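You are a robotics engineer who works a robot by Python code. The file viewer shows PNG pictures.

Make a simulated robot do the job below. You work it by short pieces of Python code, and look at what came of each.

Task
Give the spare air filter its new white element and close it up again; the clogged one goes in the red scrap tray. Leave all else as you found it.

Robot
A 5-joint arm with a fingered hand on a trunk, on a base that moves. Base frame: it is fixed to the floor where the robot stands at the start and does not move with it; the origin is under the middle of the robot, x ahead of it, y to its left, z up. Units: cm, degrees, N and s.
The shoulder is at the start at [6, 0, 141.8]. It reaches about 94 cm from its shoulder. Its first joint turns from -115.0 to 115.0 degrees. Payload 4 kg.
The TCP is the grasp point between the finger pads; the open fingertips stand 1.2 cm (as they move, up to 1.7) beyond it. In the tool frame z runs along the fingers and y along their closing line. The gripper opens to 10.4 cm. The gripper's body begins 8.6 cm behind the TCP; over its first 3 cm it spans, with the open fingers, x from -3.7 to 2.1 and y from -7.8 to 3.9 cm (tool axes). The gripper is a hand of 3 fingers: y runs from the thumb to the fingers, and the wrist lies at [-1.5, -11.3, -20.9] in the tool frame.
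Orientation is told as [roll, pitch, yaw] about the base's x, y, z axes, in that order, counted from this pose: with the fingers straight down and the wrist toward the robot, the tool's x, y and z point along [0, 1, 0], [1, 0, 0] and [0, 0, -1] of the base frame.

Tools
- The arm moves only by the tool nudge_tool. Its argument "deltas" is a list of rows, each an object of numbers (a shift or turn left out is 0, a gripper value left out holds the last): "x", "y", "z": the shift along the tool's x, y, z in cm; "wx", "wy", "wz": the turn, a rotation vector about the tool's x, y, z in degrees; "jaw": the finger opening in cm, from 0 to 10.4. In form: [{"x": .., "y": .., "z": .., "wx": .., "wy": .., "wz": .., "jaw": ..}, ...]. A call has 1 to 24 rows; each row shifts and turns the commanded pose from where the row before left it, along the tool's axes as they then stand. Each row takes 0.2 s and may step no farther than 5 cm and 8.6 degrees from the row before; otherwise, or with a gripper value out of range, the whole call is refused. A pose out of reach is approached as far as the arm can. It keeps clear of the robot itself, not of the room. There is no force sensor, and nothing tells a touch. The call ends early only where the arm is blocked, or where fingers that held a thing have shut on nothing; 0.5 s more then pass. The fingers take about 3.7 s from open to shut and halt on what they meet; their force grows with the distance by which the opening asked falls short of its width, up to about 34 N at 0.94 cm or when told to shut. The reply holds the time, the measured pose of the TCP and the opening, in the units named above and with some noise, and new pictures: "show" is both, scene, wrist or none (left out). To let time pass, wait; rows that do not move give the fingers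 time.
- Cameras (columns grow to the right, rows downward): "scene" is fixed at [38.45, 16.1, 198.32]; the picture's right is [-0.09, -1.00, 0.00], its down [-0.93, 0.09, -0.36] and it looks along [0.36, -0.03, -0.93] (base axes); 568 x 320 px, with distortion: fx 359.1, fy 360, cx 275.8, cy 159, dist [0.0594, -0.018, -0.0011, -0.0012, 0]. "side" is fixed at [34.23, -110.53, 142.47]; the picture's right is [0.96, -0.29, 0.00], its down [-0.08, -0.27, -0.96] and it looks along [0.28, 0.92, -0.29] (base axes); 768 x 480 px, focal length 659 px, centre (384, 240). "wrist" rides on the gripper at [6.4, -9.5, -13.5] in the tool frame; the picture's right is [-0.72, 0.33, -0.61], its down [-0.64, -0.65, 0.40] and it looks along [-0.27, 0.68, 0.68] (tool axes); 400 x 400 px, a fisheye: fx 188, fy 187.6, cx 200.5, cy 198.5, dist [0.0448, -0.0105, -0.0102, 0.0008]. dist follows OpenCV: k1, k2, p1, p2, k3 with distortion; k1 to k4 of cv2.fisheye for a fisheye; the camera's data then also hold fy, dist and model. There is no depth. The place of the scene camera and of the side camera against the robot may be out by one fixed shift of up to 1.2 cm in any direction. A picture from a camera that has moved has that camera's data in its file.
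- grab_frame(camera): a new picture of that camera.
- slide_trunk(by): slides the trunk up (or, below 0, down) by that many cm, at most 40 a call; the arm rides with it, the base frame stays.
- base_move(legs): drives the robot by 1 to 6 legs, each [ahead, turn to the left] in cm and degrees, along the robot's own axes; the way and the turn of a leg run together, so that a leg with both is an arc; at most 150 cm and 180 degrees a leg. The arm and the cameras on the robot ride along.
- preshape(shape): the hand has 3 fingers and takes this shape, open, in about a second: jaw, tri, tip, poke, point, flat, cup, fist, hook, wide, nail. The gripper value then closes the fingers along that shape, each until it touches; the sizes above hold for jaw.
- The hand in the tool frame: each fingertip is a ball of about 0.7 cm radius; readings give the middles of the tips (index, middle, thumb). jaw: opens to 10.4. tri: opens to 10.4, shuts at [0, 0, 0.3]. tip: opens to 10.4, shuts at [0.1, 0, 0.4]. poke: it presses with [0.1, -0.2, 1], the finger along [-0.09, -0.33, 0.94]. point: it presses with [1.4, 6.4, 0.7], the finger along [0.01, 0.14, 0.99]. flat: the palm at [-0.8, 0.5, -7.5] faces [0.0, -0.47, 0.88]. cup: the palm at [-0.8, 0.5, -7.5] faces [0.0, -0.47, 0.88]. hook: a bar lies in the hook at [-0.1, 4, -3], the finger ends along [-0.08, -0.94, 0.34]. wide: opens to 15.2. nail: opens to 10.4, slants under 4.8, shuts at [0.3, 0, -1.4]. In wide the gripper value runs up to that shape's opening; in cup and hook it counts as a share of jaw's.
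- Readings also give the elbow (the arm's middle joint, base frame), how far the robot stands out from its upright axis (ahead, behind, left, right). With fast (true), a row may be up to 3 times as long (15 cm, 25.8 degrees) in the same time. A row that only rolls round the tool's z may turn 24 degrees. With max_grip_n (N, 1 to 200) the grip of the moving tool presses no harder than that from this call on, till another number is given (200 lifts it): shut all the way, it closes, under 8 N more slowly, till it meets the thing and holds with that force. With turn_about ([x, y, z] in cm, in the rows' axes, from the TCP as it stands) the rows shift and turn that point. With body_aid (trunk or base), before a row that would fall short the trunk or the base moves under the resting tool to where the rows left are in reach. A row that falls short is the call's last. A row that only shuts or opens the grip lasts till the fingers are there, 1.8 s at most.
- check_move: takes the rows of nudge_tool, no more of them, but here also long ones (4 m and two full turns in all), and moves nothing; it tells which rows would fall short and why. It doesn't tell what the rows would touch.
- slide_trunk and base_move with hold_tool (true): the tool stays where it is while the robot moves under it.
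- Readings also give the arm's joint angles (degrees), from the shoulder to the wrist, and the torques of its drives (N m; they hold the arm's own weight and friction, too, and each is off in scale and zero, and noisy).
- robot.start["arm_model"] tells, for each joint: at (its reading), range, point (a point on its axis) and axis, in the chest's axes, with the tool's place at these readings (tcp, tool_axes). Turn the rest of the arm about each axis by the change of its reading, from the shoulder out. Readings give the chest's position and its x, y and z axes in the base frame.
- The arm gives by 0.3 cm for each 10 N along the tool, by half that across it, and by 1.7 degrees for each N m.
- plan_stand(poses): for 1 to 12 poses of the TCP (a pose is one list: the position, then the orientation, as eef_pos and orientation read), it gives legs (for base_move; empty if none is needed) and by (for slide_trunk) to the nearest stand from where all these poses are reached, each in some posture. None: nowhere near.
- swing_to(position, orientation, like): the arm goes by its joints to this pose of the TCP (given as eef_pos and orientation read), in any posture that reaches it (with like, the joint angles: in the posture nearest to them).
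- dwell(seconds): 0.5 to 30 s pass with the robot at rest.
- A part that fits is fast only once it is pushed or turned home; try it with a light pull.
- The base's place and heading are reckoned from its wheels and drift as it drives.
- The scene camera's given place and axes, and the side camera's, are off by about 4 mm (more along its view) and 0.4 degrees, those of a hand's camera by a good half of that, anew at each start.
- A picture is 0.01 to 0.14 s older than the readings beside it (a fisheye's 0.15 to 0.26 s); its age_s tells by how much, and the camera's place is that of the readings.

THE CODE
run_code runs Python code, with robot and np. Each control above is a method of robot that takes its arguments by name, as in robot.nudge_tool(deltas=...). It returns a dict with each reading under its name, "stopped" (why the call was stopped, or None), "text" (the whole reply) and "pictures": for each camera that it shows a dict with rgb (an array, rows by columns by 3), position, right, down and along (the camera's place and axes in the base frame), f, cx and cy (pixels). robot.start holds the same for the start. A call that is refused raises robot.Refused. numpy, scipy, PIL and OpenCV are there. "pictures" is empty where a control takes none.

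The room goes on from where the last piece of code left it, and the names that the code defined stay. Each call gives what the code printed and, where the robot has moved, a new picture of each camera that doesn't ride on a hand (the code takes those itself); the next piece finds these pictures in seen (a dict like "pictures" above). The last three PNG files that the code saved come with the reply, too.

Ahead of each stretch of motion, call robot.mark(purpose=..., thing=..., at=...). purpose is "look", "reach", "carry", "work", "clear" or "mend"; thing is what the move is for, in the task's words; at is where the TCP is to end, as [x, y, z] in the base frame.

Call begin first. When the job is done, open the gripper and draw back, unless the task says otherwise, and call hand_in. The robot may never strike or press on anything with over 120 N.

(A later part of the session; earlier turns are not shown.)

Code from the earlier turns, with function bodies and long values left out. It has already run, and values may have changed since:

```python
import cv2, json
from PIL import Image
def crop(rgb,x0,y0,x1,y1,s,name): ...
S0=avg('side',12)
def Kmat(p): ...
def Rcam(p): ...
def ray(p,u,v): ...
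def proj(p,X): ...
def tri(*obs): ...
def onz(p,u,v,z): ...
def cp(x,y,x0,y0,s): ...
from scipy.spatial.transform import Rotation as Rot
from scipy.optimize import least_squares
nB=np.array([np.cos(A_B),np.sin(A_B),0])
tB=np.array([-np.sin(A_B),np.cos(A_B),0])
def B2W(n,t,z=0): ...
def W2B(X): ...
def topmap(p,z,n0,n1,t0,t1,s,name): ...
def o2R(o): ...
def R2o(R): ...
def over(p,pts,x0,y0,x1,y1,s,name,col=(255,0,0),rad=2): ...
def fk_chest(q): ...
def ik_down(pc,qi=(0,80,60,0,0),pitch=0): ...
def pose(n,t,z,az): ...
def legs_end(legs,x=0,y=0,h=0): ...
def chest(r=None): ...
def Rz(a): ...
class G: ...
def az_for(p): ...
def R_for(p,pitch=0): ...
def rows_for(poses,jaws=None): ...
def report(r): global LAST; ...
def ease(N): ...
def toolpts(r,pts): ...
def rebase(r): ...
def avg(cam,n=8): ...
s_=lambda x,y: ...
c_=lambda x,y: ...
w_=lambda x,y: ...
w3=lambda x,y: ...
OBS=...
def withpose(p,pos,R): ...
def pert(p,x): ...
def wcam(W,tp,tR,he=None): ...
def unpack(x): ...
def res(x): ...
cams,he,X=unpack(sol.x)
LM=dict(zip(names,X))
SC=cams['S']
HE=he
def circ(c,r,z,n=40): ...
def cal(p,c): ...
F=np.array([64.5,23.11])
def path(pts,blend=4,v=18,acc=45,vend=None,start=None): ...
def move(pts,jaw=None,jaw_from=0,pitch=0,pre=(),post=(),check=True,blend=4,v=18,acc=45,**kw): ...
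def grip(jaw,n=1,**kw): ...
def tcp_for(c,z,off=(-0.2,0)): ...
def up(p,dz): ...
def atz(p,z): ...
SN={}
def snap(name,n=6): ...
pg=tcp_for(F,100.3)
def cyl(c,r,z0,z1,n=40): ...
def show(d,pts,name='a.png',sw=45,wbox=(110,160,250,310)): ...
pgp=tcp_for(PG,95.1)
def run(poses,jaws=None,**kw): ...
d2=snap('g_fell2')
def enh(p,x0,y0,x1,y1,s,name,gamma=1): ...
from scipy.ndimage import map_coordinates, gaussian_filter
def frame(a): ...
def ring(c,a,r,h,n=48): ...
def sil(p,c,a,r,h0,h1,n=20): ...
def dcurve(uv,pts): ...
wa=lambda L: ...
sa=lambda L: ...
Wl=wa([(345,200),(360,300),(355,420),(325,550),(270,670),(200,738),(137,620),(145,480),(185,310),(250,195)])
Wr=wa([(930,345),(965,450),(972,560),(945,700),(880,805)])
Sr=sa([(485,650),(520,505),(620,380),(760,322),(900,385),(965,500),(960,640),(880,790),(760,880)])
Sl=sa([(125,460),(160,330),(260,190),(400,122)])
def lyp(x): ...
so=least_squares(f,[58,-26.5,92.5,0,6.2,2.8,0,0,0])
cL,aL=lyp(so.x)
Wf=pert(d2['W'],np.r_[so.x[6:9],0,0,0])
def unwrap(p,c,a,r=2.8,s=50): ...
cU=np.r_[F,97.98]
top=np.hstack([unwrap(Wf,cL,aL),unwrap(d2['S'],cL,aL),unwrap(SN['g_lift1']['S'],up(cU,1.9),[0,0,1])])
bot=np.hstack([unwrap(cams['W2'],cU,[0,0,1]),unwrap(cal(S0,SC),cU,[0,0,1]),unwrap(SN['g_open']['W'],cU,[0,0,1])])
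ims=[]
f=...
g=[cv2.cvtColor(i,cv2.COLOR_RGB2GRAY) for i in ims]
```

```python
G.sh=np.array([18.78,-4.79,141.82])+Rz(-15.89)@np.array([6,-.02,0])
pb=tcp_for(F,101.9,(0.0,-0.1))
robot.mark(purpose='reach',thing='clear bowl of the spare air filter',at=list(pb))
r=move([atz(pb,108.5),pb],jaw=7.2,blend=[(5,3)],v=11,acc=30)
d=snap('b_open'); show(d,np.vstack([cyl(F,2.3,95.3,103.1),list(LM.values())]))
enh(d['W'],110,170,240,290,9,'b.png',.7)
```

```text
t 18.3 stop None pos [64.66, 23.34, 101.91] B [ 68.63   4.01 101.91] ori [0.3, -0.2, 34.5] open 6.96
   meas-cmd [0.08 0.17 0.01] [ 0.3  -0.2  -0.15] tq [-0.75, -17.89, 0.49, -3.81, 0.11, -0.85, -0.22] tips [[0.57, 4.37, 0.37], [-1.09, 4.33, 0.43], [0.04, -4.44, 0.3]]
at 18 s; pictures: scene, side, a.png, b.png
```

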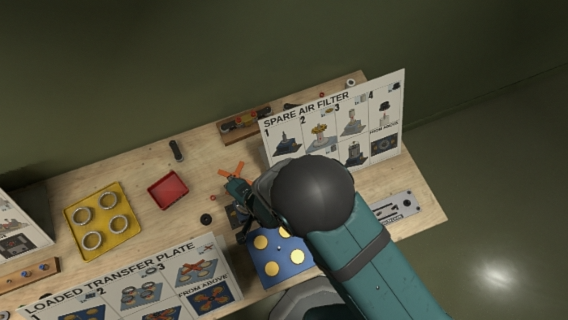

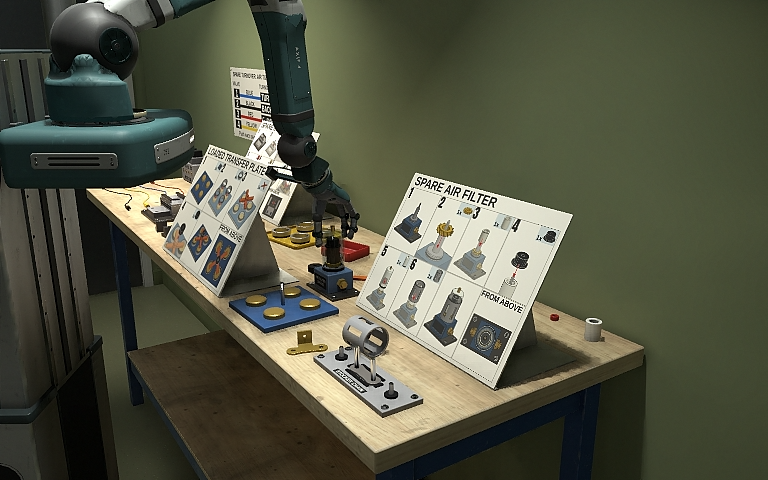

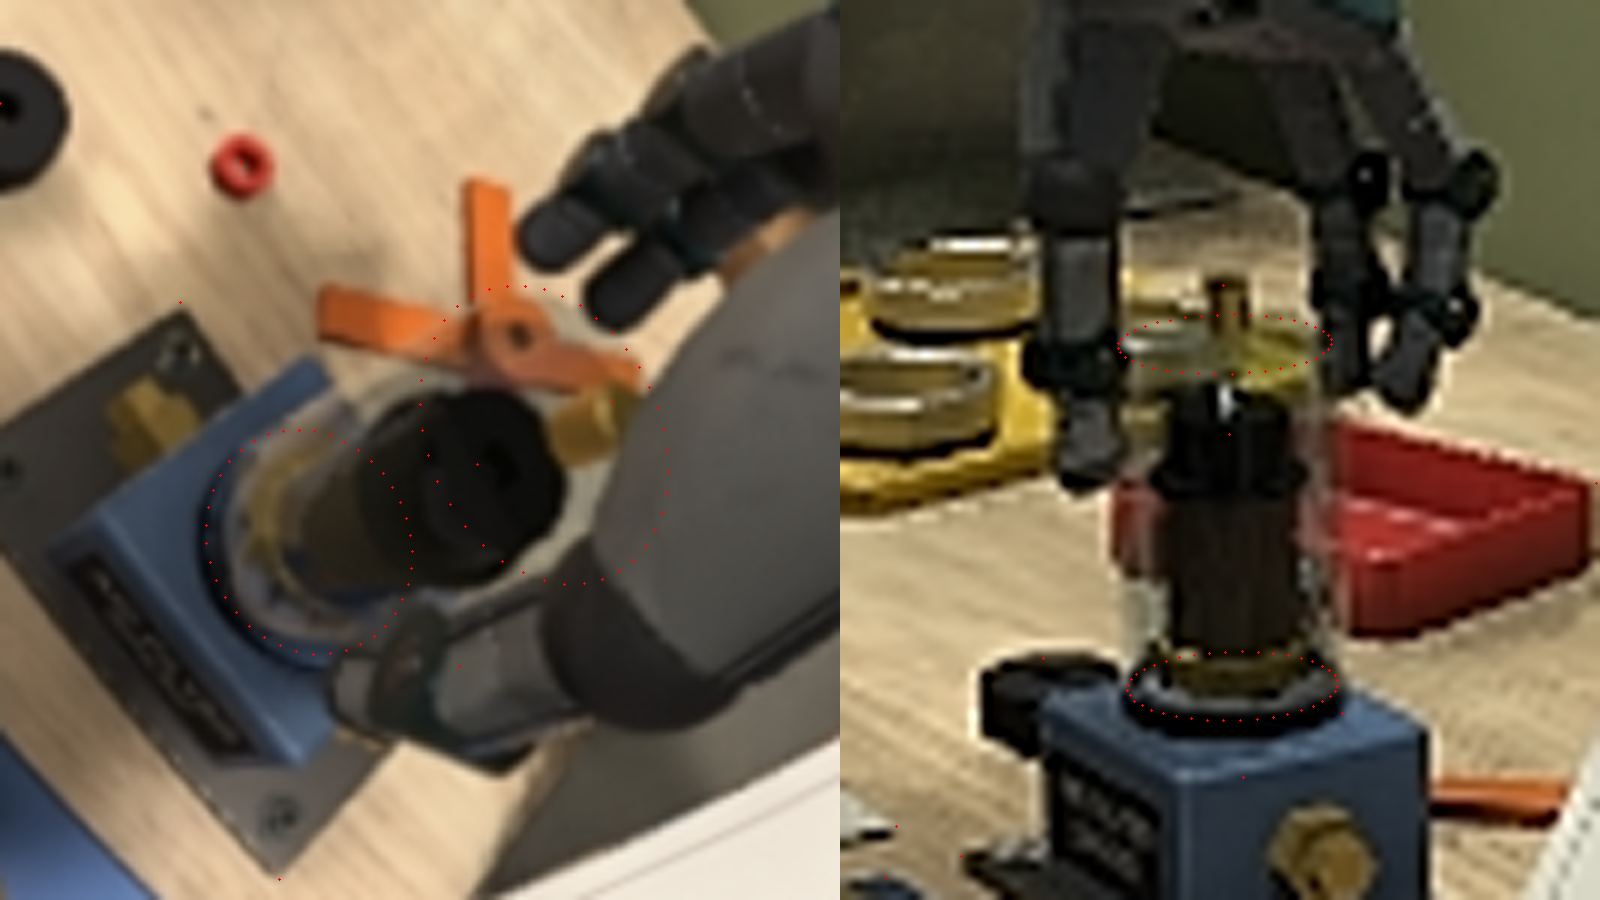

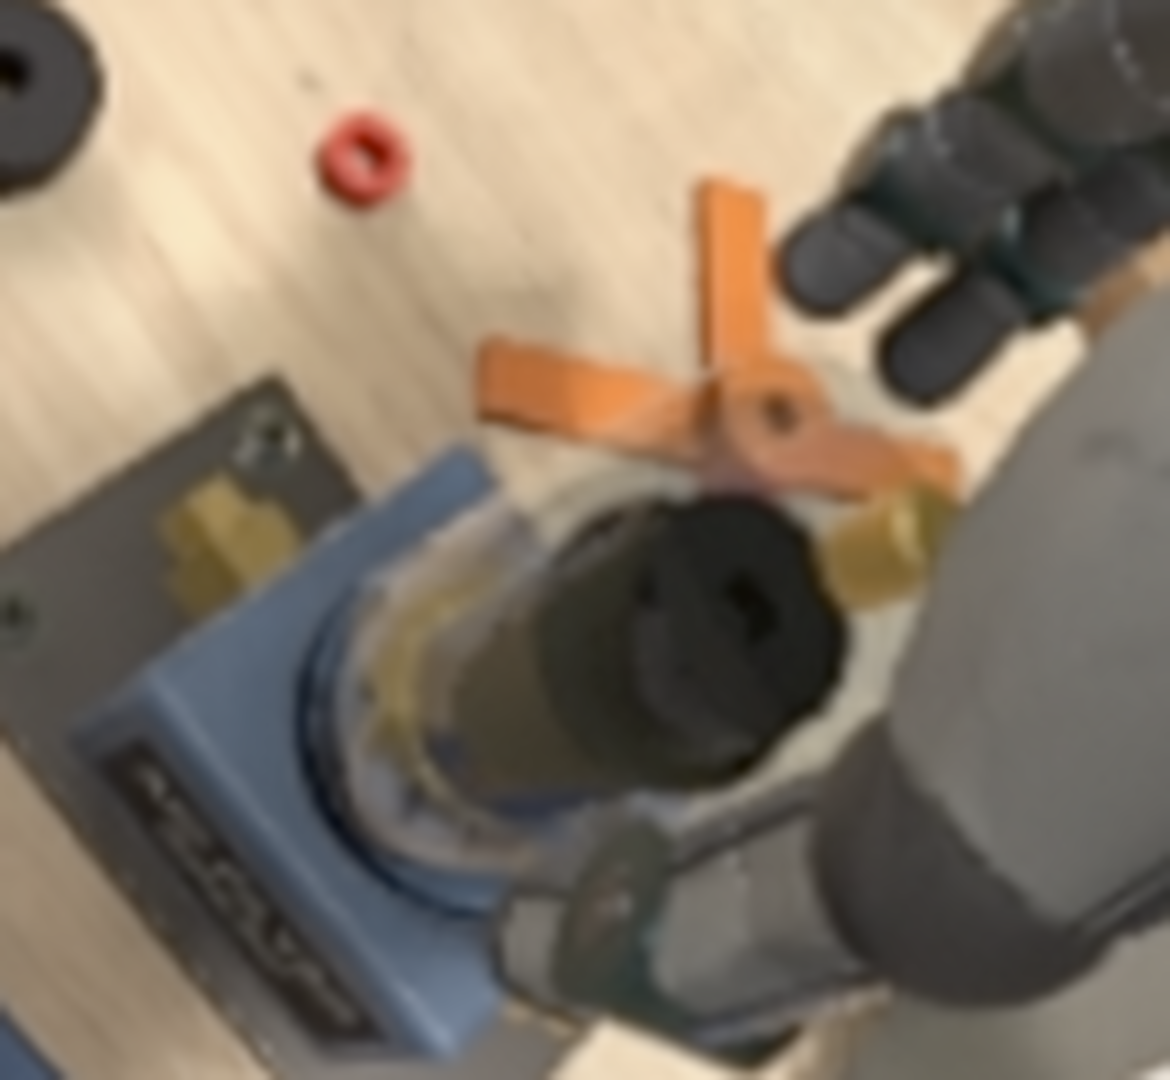

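```python
def gray(p): return p['f32']@np.array([.3,.5,.2]) if 'f32' in p else p['rgb'].astype(float)@np.array([.3,.5,.2])
ez=np.array([0,0,1.])
bu=(LM['b1TL']-LM['b1BL']); bu/=np.linalg.norm(bu); bv=(LM['b1BR']-LM['b1BL']); bv/=np.linalg.norm(bv)
PATCH=[]
def addp(X,half,ref,e1=nB,e2=tB): PATCH.append((np.array(X,float),half,ref,e1,e2))
Wr2=cams['W2']
for k in ('pNL','pNR','pFR','pFL'): addp(onz(Wr2,*OBS[k]['W2'],90.3),1.2,Wr2)
for k in ('bFL','bNL','bNR'): addp(LM[k],1.3,Wr2)
for k in ('d1','d2','d3','d4'): addp(up(LM[k],-.2),2.5,Wr2)
addp(up(LM['nut'],-.3),1.4,Wr2); addp(LM['foot'],1.5,Wr2)
for uv in ((490,369),(416,305),(358,350),(447,407)): addp(onz(Wr2,*w3(*uv),91.95),1.6,Wr2)
addp(LM['knot'],1.2,Wr2)
for uv in ((540,1050),(480,1098)): addp(onz(Wr2,*w3(*uv),90.0),1.6,Wr2)
for uv in ((608,1050),(568,1113)): addp(onz(Wr2,*w3(*uv),90.6),1.5,Wr2)
def samp(p,X,half,e1,e2,res=.08):
    g=np.arange(-half,half+1e-6,res); A,B=np.meshgrid(g,g,indexing='ij'); Pn=X+A[...,None]*e1+B[...,None]*e2
    uv=proj(p,Pn.reshape(-1,3)).reshape(*A.shape,2).astype(np.float32)
    ok=(uv.min()>1) and (uv.max()<398) and np.hypot(uv[...,0]-200,uv[...,1]-198).max()<213
    im=cv2.remap(p['f32'].astype(np.float32),uv[...,0],uv[...,1],cv2.INTER_CUBIC)
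    im=gaussian_filter(im,(1.2,1.2,0)); return np.ascontiguousarray(np.concatenate([np.gradient(im,axis=0),np.gradient(im,axis=1)],2)),ok
def match(p,thr=.7,sr=.96):
    out=[]
    for i,(X,half,ref,e1,e2) in enumerate(PATCH):
        half=round(half/.08)*.08
        T,_=samp(ref,X,half,e1,e2); _,ok=samp(p,X,half,e1,e2)
        if not ok: continue
        I,_=samp(p,X,half+sr,e1,e2)
        num=sum(cv2.matchTemplate(np.ascontiguousarray(I[...,c]),np.ascontiguousarray(T[...,c]),cv2.TM_CCORR) for c in range(6))
        den=np.sqrt(cv2.matchTemplate((I**2).sum(2),np.ones(T.shape[:2],np.float32),cv2.TM_CCORR)*(T**2).sum())+1e-6
        M=num/den; a,b=np.unravel_index(M.argmax(),M.shape)
        if M[a,b]<thr or a in (0,len(M)-1) or b in (0,len(M)-1): continue
        da=.5*(M[a-1,b]-M[a+1,b])/(M[a-1,b]-2*M[a,b]+M[a+1,b]); db=.5*(M[a,b-1]-M[a,b+1])/(M[a,b-1]-2*M[a,b]+M[a,b+1]); c=(len(M)-1)/2
        out.append((i,X,proj(p,X+(a+da-c)*.08*e1+(b+db-c)*.08*e2)[0],M[a,b]))
    return out
OFF=np.zeros(6)
def locate(d,sxy=.5,sz=.12,sa=.15,syaw=.3,init=None,sr=.96,verbose=True):
    r=d['r']; tp=np.array(r['eef_pos']); tR=o2R(r['orientation']); x0=OFF.copy() if init is None else np.array(init,float); x=x0.copy()
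    pose=lambda x:(tp+x[:3],Rot.from_rotvec(x[3:],degrees=True).as_matrix()@tR)
    for it in range(2):
        ms=match(wcam(d['Wraw'],*pose(x),HE),sr=sr if it==0 else .48)
        if not ms: print('no match'); break
        X=np.array([m[1] for m in ms]); UV=np.array([m[2] for m in ms])
        so=least_squares(lambda x:np.r_[((proj(wcam(d['Wraw'],*pose(x),HE),X)-UV)/.4).ravel(),(x-x0)/[sxy,sxy,sz,sa,sa,syaw]],x,loss='soft_l1'); x=so.x
    d['tp'],d['tR']=pose(x); d['W']=wcam(d['Wraw'],d['tp'],d['tR'],HE); d['x']=x
    if verbose and ms: print('loc n',[m[0] for m in ms],'rms px',(np.std(so.fun[:-6])*.4).round(2),'corr',x.round(2),'true-cmd',(d['tp']-d['cmd'][0]).round(2))
    return d
def intool(d,X): return ((np.array(X)-d['tp'])@d['tR']).round(2)
for k in ('g_open','g_grip','g_lift1','g_fell2','b_open'):
    locate(SN[k]); print(k,intool(SN[k],np.r_[F,SN[k]['tp'][2]-.35]))
d=SN['b_open']; show(d,np.vstack([cyl(F,2.3,95.3,103.1),circ(F,.3,101.7,12),circ(F,.5,103.1,16),circ(F,1.3,101.7),circ(F,1.7,100.2),list(LM.values())]))
d=SN['g_open']; show(d,np.vstack([cyl(F,2.8,94.9,101.06),list(LM.values())]),'b.png')
```

```text
loc n [0, 1, 3, 4, 8, 11, 12, 13, 14, 15, 16, 17] rms px 0.31 corr [-0.1   0.12 -0.03 -0.04 -0.02 -0.03] true-cmd [ 0.04  0.04 -0.14]
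g_open [-0.21 -0.06  0.35]
loc n [0, 1, 3, 4, 8, 11, 12, 13, 14, 15, 16, 17] rms px 0.3 corr [-0.16  0.07 -0.01 -0.01 -0.03 -0.17] true-cmd [-0.01 -0.03 -0.13]
g_grip [-0.18  0.03  0.35]
loc n [0, 1, 3, 4, 8, 11, 12, 13, 14, 15, 16, 17] rms px 0.29 corr [-0.12  0.2  -0.17 -0.09 -0.03 -0.02] true-cmd [-0.04  0.05 -0.39]
g_lift1 [-0.26  0.01  0.35]
loc n [1, 2, 8, 17, 21] rms px 0.53 corr [-0.26  0.22  0.    0.03 -0.01  0.05] true-cmd [-0.26  0.22  0.  ]
g_fell2 [25.96 -0.67  0.5 ]
loc n [0, 1, 3, 4, 8, 11, 12, 13, 14, 15, 16, 17] rms px 0.3 corr [-0.12  0.09  0.06 -0.11 -0.02 -0.04] true-cmd [-0.05  0.26  0.07]
b_open [-0.24 -0.21  0.35]
at 18 s; pictures: a.png, b.png
```

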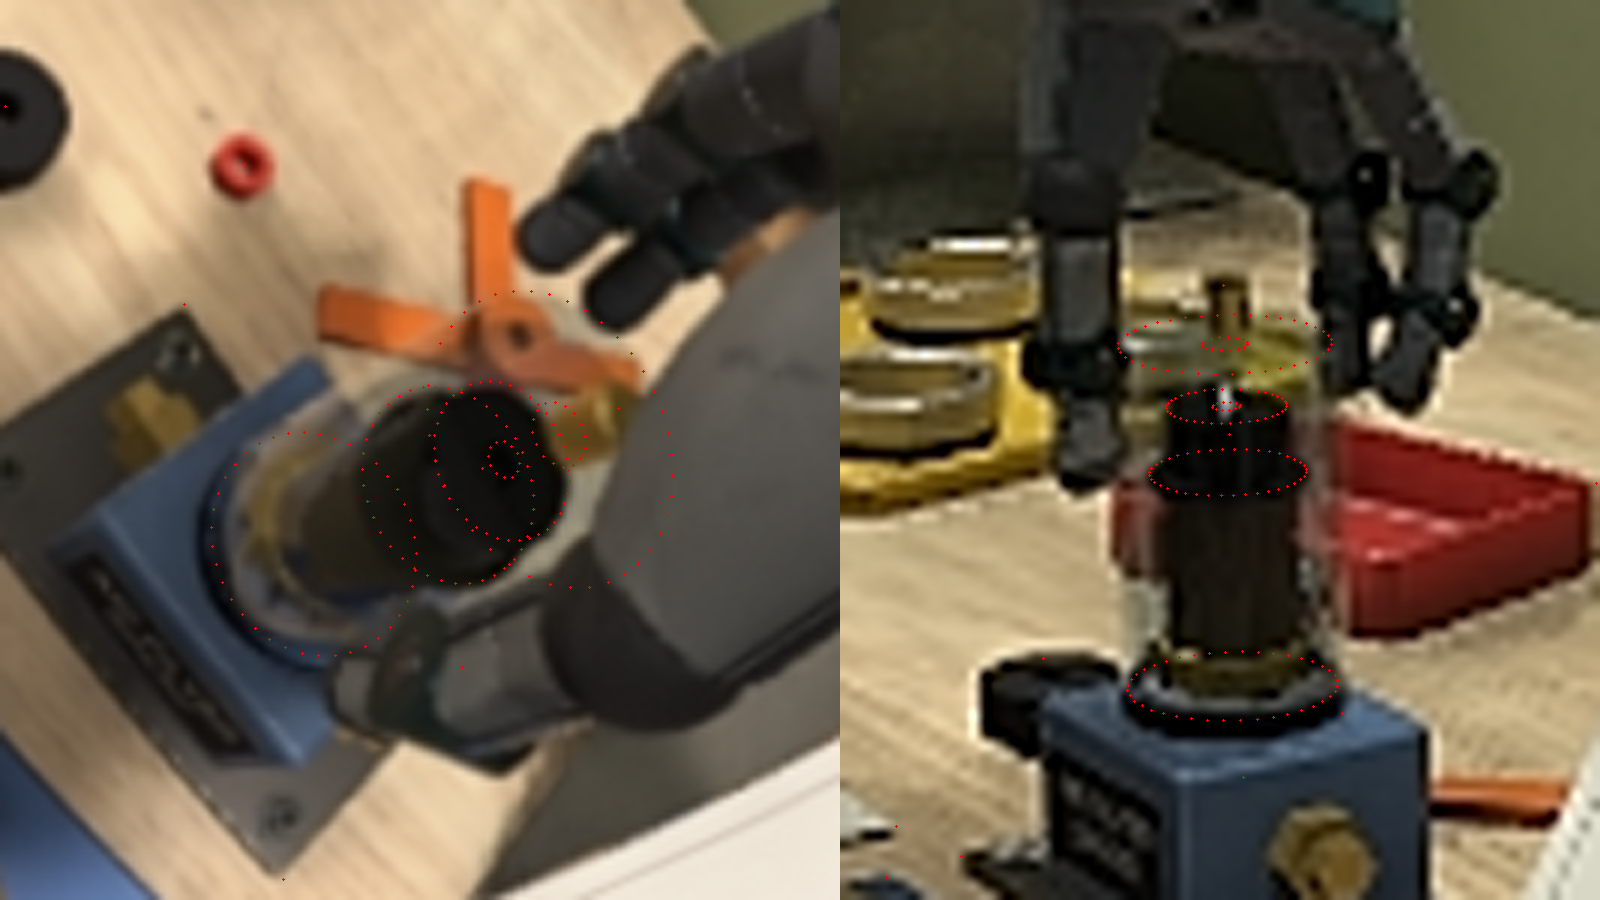

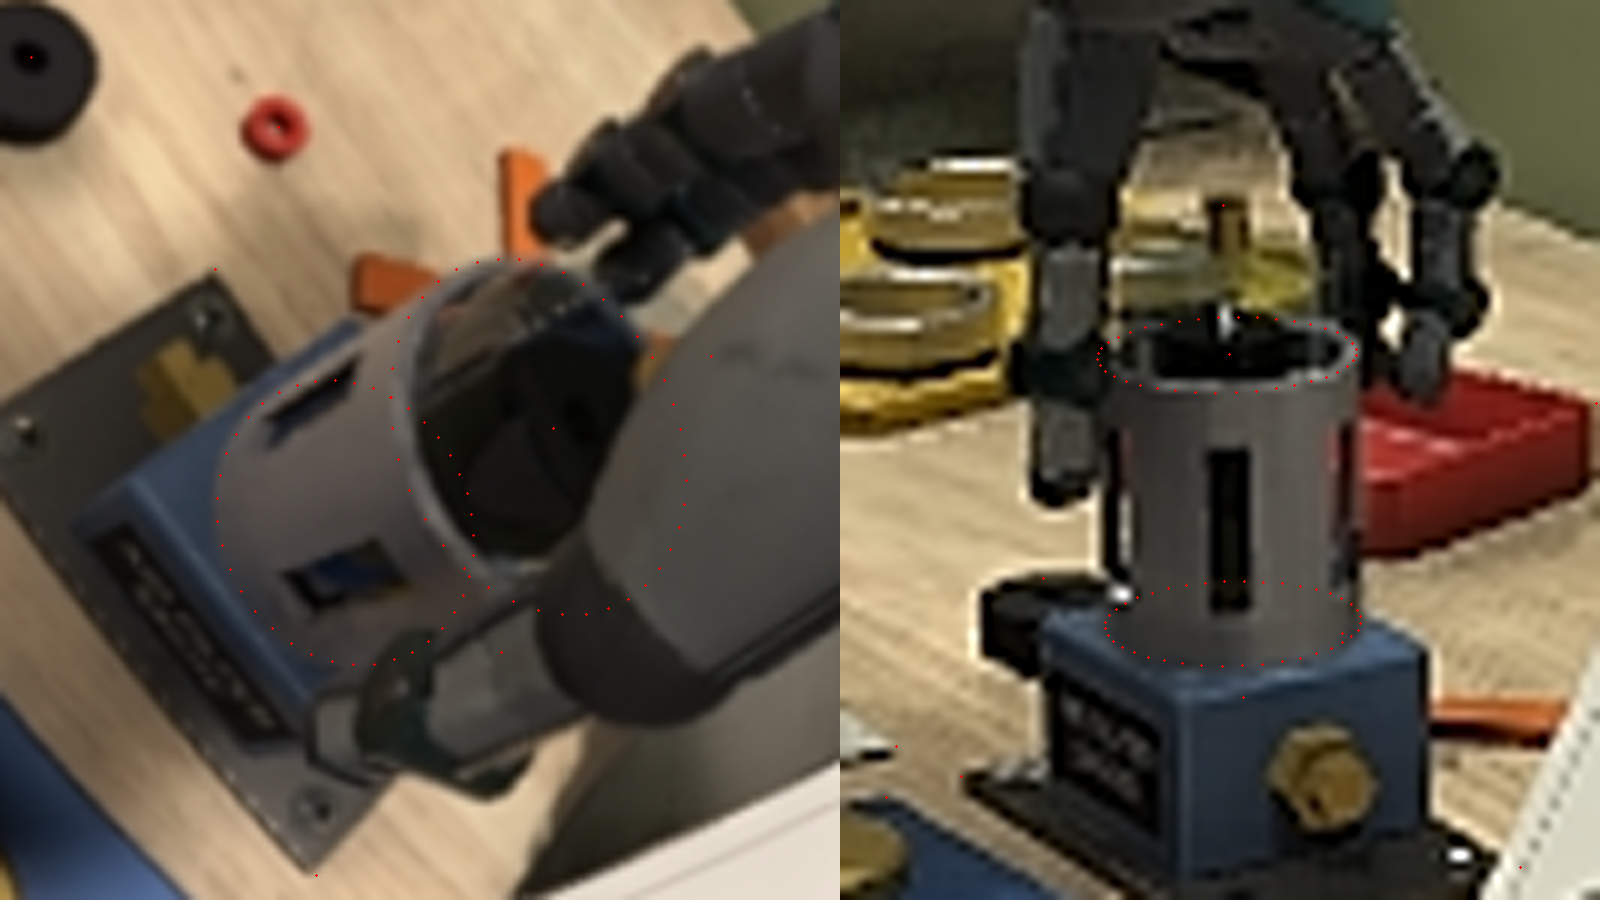

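```python
OFF=np.array([-.12,.11,0,0,0,0])
def toolshift(dx,dy,dz=0): return G.p+G.R@np.array([dx,dy,0])+[0,0,dz]
pb=toolshift(-.16,-.15)
r=move([pb],jaw=3.8,post=[3.8]*7,max_grip_n=6)
d=locate(snap('b_grip')); print(intool(d,np.r_[F,d['tp'][2]-.35]))
show(d,np.vstack([cyl(F,2.3,95.3,103.1),circ(F,.5,103.1,16)]))
```

```text
t 19.9 stop None pos [64.53, 23.06, 102.03] B [ 68.42   3.78 102.03] ori [0.2, 0.0, 34.4] open 4.41
   meas-cmd [-0.02  0.11  0.13] [ 0.2   0.   -0.07] tq [-0.65, -19.91, 0.48, -5.1, 0.13, -1.4, -0.24] tips [[0.6, 2.81, 0.4], [-1.09, 2.77, 0.35], [-0.01, -3.12, 0.29]]
loc n [0, 1, 3, 4, 8, 11, 12, 13, 14, 15, 16, 17] rms px 0.29 corr [-0.1   0.09  0.03 -0.05 -0.05 -0.03] true-cmd [-0.12  0.2   0.16]
[-0.07  0.04  0.35]
at 20 s; pictures: scene, side, a.png
```

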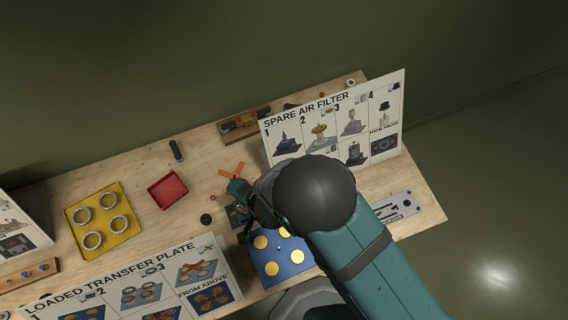

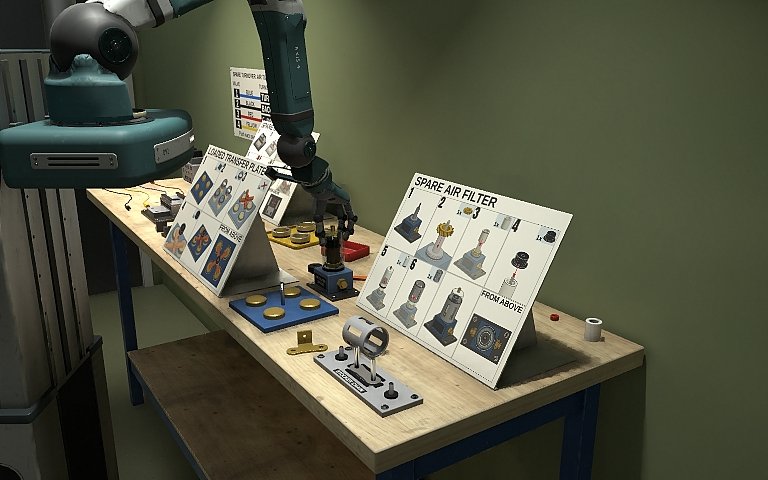

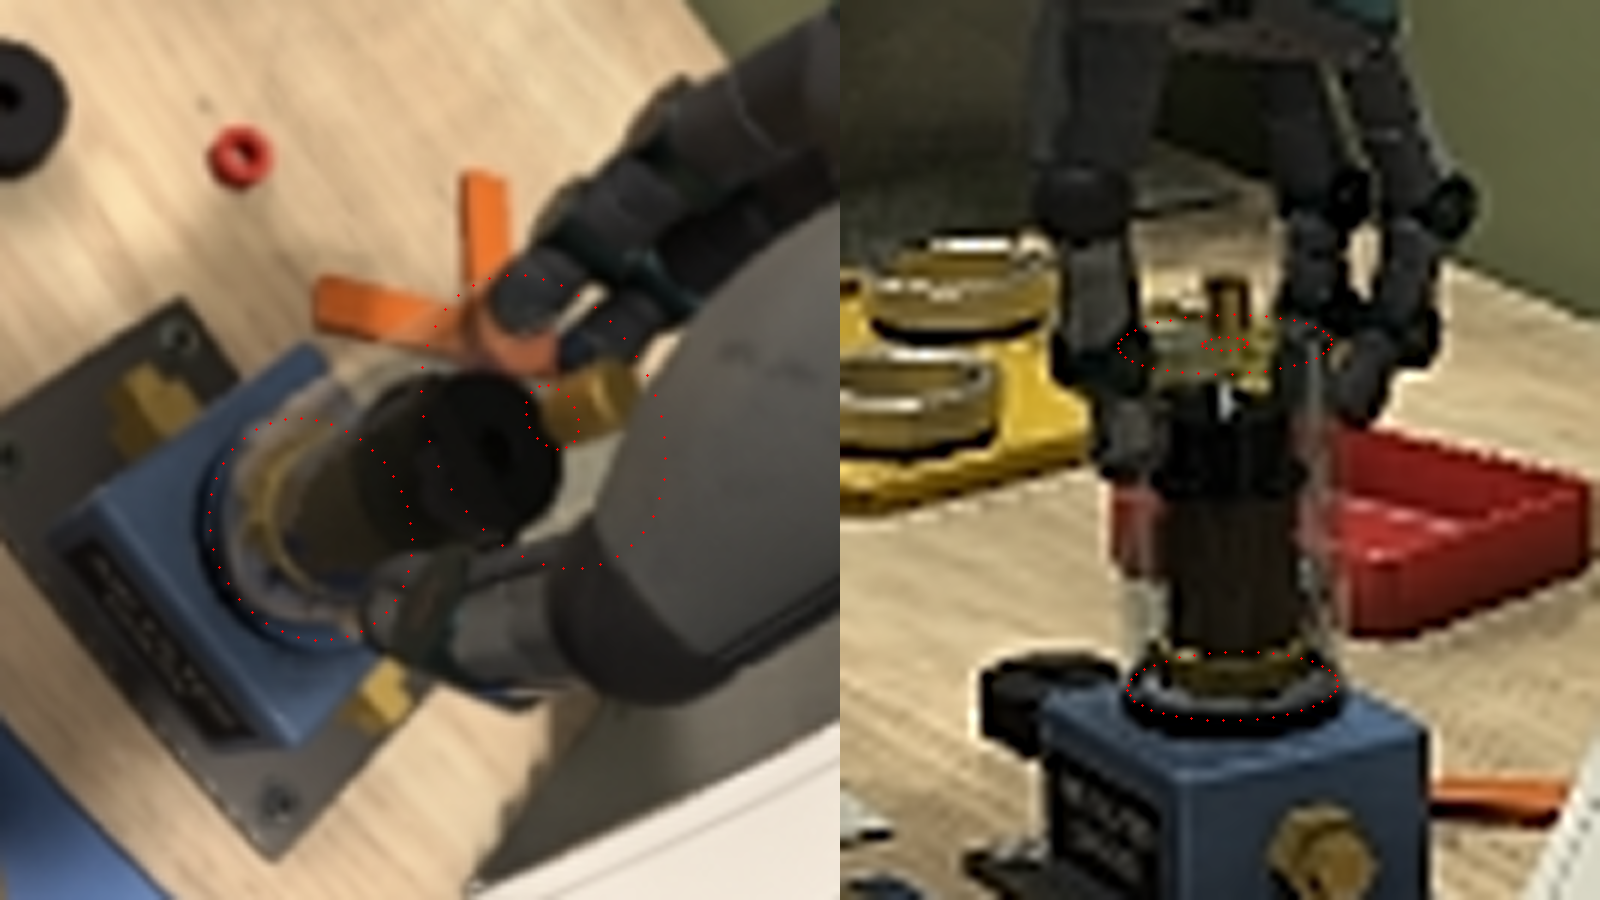

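```python
def strip(keys,box=(135,190,230,280),s=6,name='a.png',gamma=.65):
    ims=[]
    for k in keys:
        f=SN[k]['W']['f32'][box[1]:box[3],box[0]:box[2]]; f=np.clip((f/255)**gamma*255,0,255)
        im=np.clip(cv2.resize(f,None,fx=s,fy=s,interpolation=cv2.INTER_CUBIC),0,255).astype(np.uint8); im[::10*s,::3]=(255,255,0); im[::3,::10*s]=(255,255,0); ims.append(im)
    Image.fromarray(np.hstack(ims)).save(name)
def sstrip(keys,box=(305,200,365,285),s=9,name='b.png'):
    ims=[]
    for k in keys:
        f=SN[k]['S']['f32'][box[1]:box[3],box[0]:box[2]]; f=np.clip((f/255)**.75*255,0,255)
        im=np.clip(cv2.resize(f,None,fx=s,fy=s,interpolation=cv2.INTER_CUBIC),0,255).astype(np.uint8); im[::10*s,::3]=(255,255,0); im[::3,::10*s]=(255,255,0); ims.append(im)
    Image.fromarray(np.hstack(ims)).save(name)
robot.mark(purpose='work',thing='clear bowl of the spare air filter',at=list(up(pb,8)))
r=move([up(pb,1.6)],v=3,pre=[None])
d=locate(snap('b_lift1'))
r=robot.dwell(seconds=2); report(r)
d=locate(snap('b_lift2'))
strip(['b_grip','b_lift1','b_lift2']); sstrip(['b_grip','b_lift1','b_lift2'])
```

```text
t 21.2 stop None pos [64.54, 23.02, 103.32] B [ 68.42   3.74 103.32] ori [0.1, 0.0, 34.4] open 4.33
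   meas-cmd [-0.01  0.07 -0.18] [ 0.1   0.   -0.07] tq [0.54, -22.85, 0.41, -6.25, 0.12, -1.83, -0.23] tips [[0.6, 2.81, 0.4], [-1.15, 2.8, 0.39], [0.07, -3.12, 0.28]]
loc n [0, 1, 3, 4, 8, 11, 12, 13, 14, 15, 16, 17] rms px 0.3 corr [-0.14  0.08 -0.03 -0.03 -0.04 -0.03] true-cmd [-0.15  0.15 -0.21]
t 23.2 stop None pos [64.57, 23.0, 103.37] B [ 68.44   3.71 103.37] ori [0.1, -0.1, 34.4] open 4.33
   meas-cmd [ 0.02  0.05 -0.13] [ 0.1  -0.1  -0.07] tq [0.19, -22.44, 0.51, -6.4, 0.13, -1.94, -0.2] tips [[0.6, 2.81, 0.4], [-1.15, 2.8, 0.39], [0.07, -3.12, 0.28]]
loc n [0, 1, 3, 4, 8, 11, 12, 13, 14, 15, 16, 17] rms px 0.32 corr [-0.14  0.08 -0.04 -0.06 -0.04 -0.04] true-cmd [-0.12  0.13 -0.17]
at 23 s; pictures: scene, side, a.png, b.png
```

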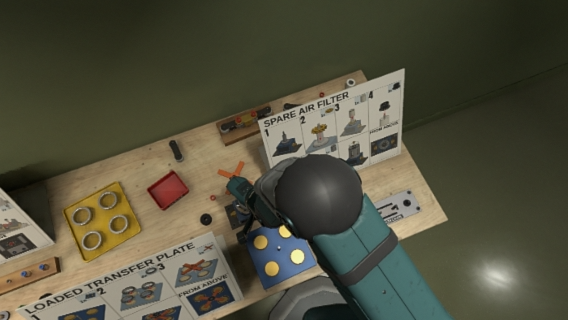

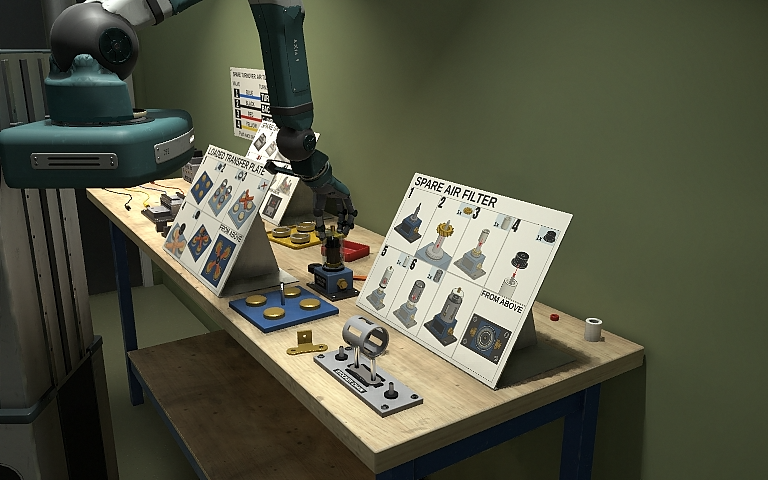

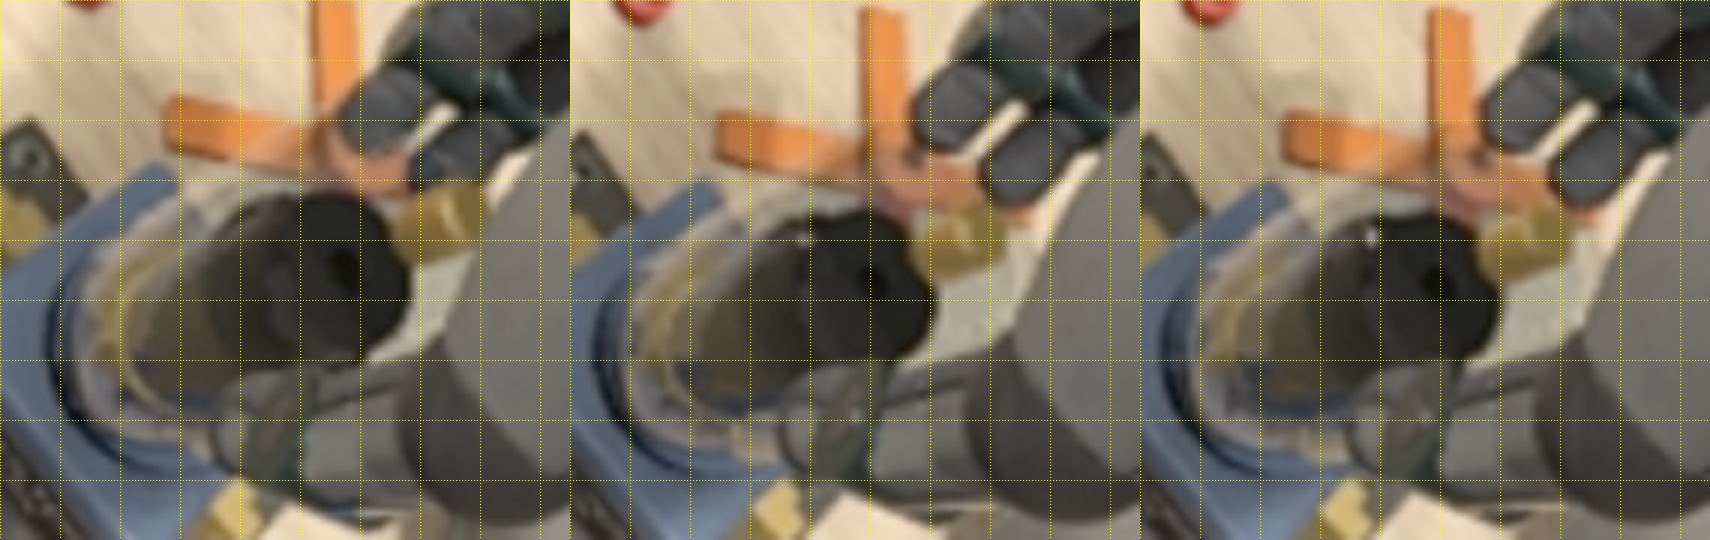

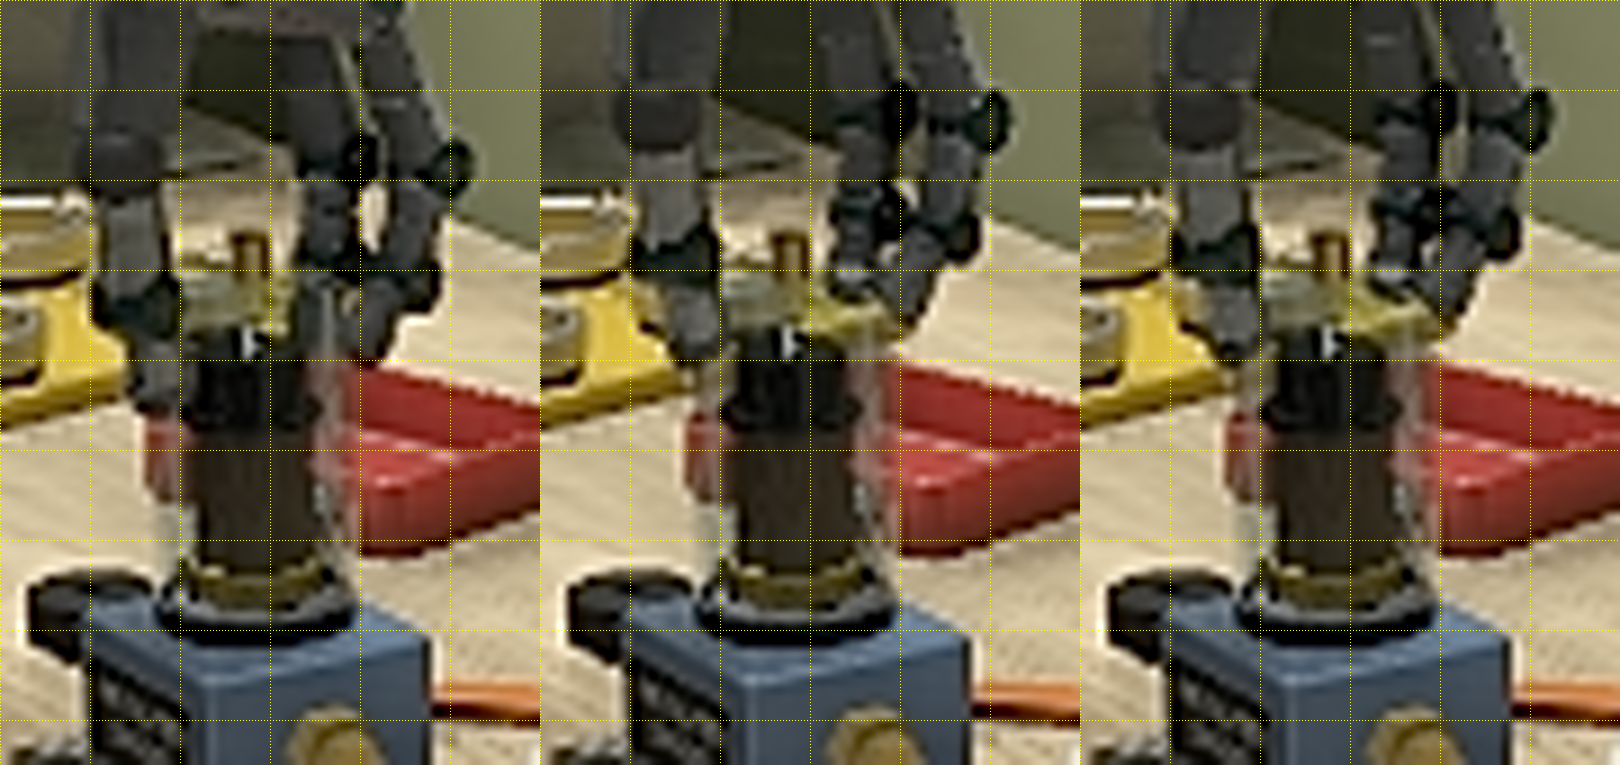

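```python
pb=up(pb,-.35)
robot.mark(purpose='mend',thing='clear bowl of the spare air filter',at=list(pb))
r=move([pb],jaw=5.5,pre=[5.5,5.5],v=5)
r=grip(3.4,max_grip_n=20)
d=locate(snap('b_grip2')); print(intool(d,np.r_[F,d['tp'][2]-.35]))
robot.mark(purpose='work',thing='clear bowl of the spare air filter',at=list(up(pb,8)))
r=move([up(pb,1.2)],v=2)
d=locate(snap('b_lift3')); print(intool(d,np.r_[F,d['tp'][2]-.35]))
strip(['b_grip2','b_lift3']); sstrip(['b_grip2','b_lift3'])
```

```text
t 25.3 stop None pos [64.55, 23.04, 101.59] B [ 68.44   3.76 101.59] ori [0.1, 0.0, 34.5] open 5.57
   meas-cmd [0.   0.09 0.04] [0.1  0.   0.03] tq [-0.67, -17.74, 0.33, -3.5, 0.14, -0.8, -0.2] tips [[0.57, 3.38, 0.36], [-1.13, 3.56, 0.39], [0.01, -3.66, 0.37]]
t 26.7 stop None pos [64.5, 23.04, 101.55] B [ 68.39   3.77 101.55] ori [0.1, -0.1, 34.5] open 3.95
   meas-cmd [-0.05  0.09 -0.  ] [ 0.1  -0.1   0.03] tq [-0.31, -19.43, 0.52, -4.41, 0.15, -1.13, -0.19] tips [[0.6, 2.71, 0.4], [-1.18, 2.57, 0.36], [0.01, -2.92, 0.34]]
loc n [0, 1, 3, 4, 8, 11, 12, 13, 14, 15, 16, 17] rms px 0.28 corr [-0.15  0.07  0.03 -0.05 -0.03 -0.12] true-cmd [-0.2   0.16  0.03]
[-0.09  0.12  0.35]
t 27.9 stop None pos [64.49, 23.02, 102.16] B [ 68.37   3.76 102.16] ori [0.2, 0.1, 34.3] open 3.78
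   meas-cmd [-0.06  0.07 -0.59] [ 0.2   0.1  -0.17] tq [-0.1, -29.5, 0.32, -8.2, 0.18, -3.38, -0.05] tips [[0.68, 2.65, 0.37], [-1.15, 2.67, 0.41], [0.0, -3.06, 0.26]]
loc n [0, 1, 3, 4, 8, 11, 12, 13, 14, 15, 16, 17] rms px 0.3 corr [-0.09  0.09 -0.02 -0.04 -0.05  0.05] true-cmd [-0.15  0.16 -0.61]
[-0.06  0.08  0.35]
at 28 s; pictures: scene, side, a.png, b.png
```

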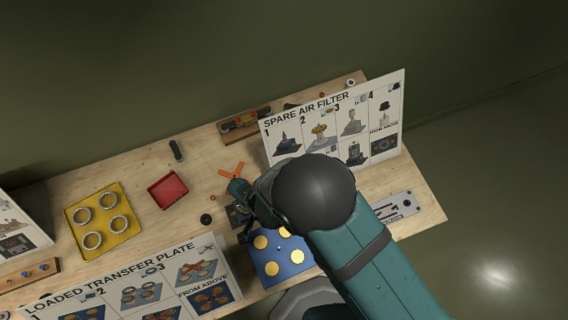

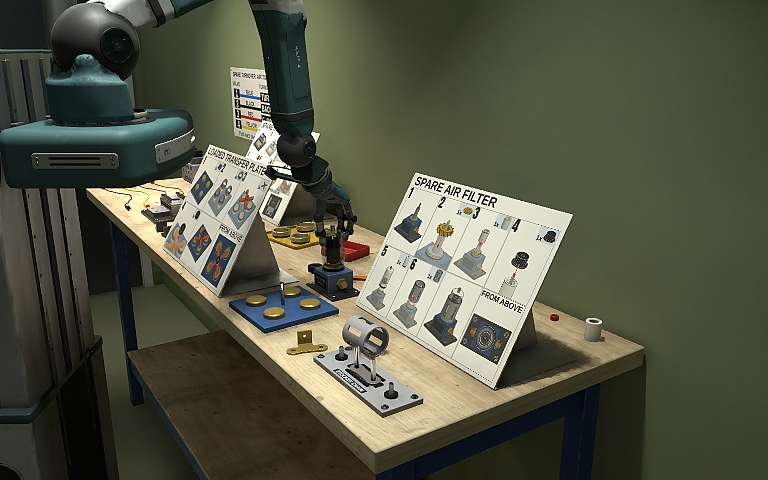

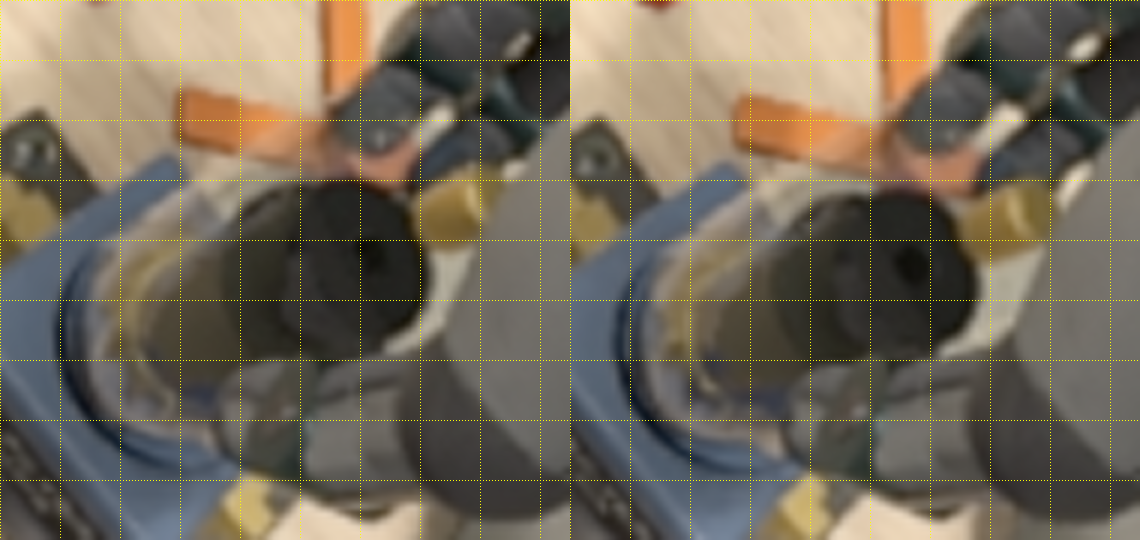

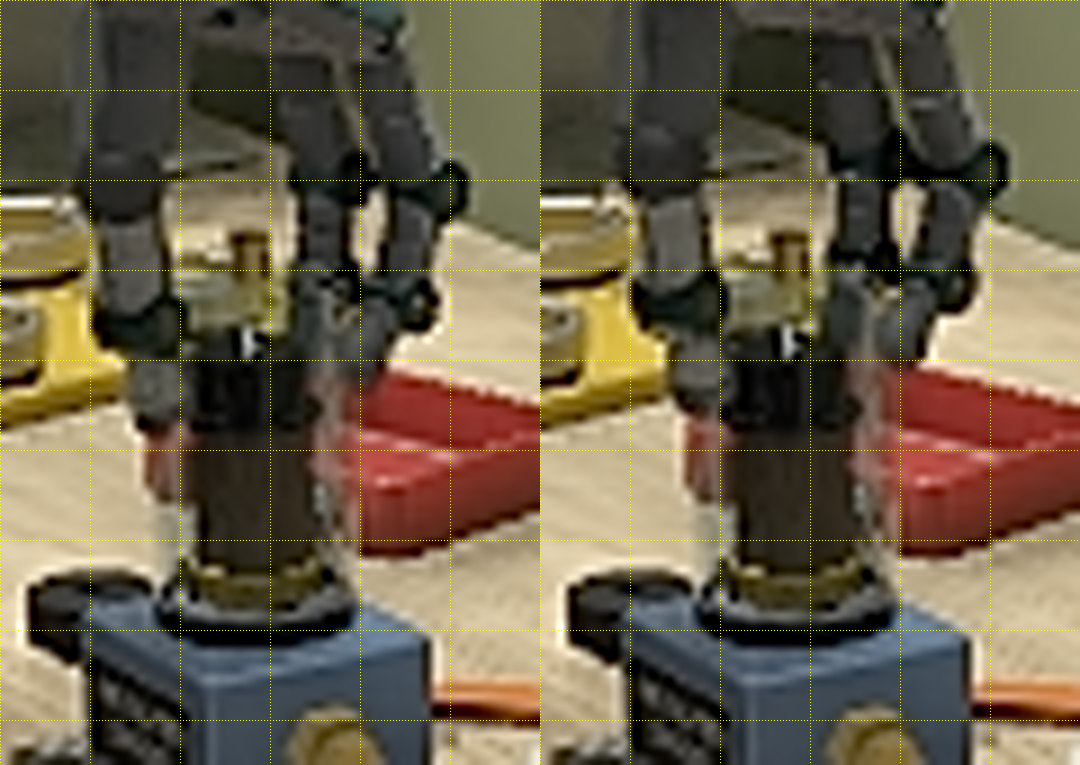

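```python
def boardview(p,u0,u1,v0,v1,s):
    U,V=np.meshgrid(np.arange(u1,u0,-1/s),np.arange(v0,v1,1/s),indexing='ij'); X=LM['b1BL']+U[...,None]*bu+V[...,None]*bv
    uv=proj(p,X.reshape(-1,3)).reshape(*U.shape,2).astype(np.float32)
    return np.clip(cv2.remap(p['f32'].astype(np.float32),uv[...,0],uv[...,1],cv2.INTER_LANCZOS4),0,255).astype(np.uint8)
Image.fromarray(boardview(SN['g_fell2']['W'],0,28,0,23,48)).save('a.png')
Image.fromarray(np.vstack([boardview(cams['W2'],0,14,8,42,40),boardview(cal(S0,SC),0,14,0,34,40)])).save('b.png')
enh(SN['g_fell2']['W'],0,90,60,200,11,'c.png',.8)
```

```text
at 28 s; pictures: a.png, b.png, c.png
```

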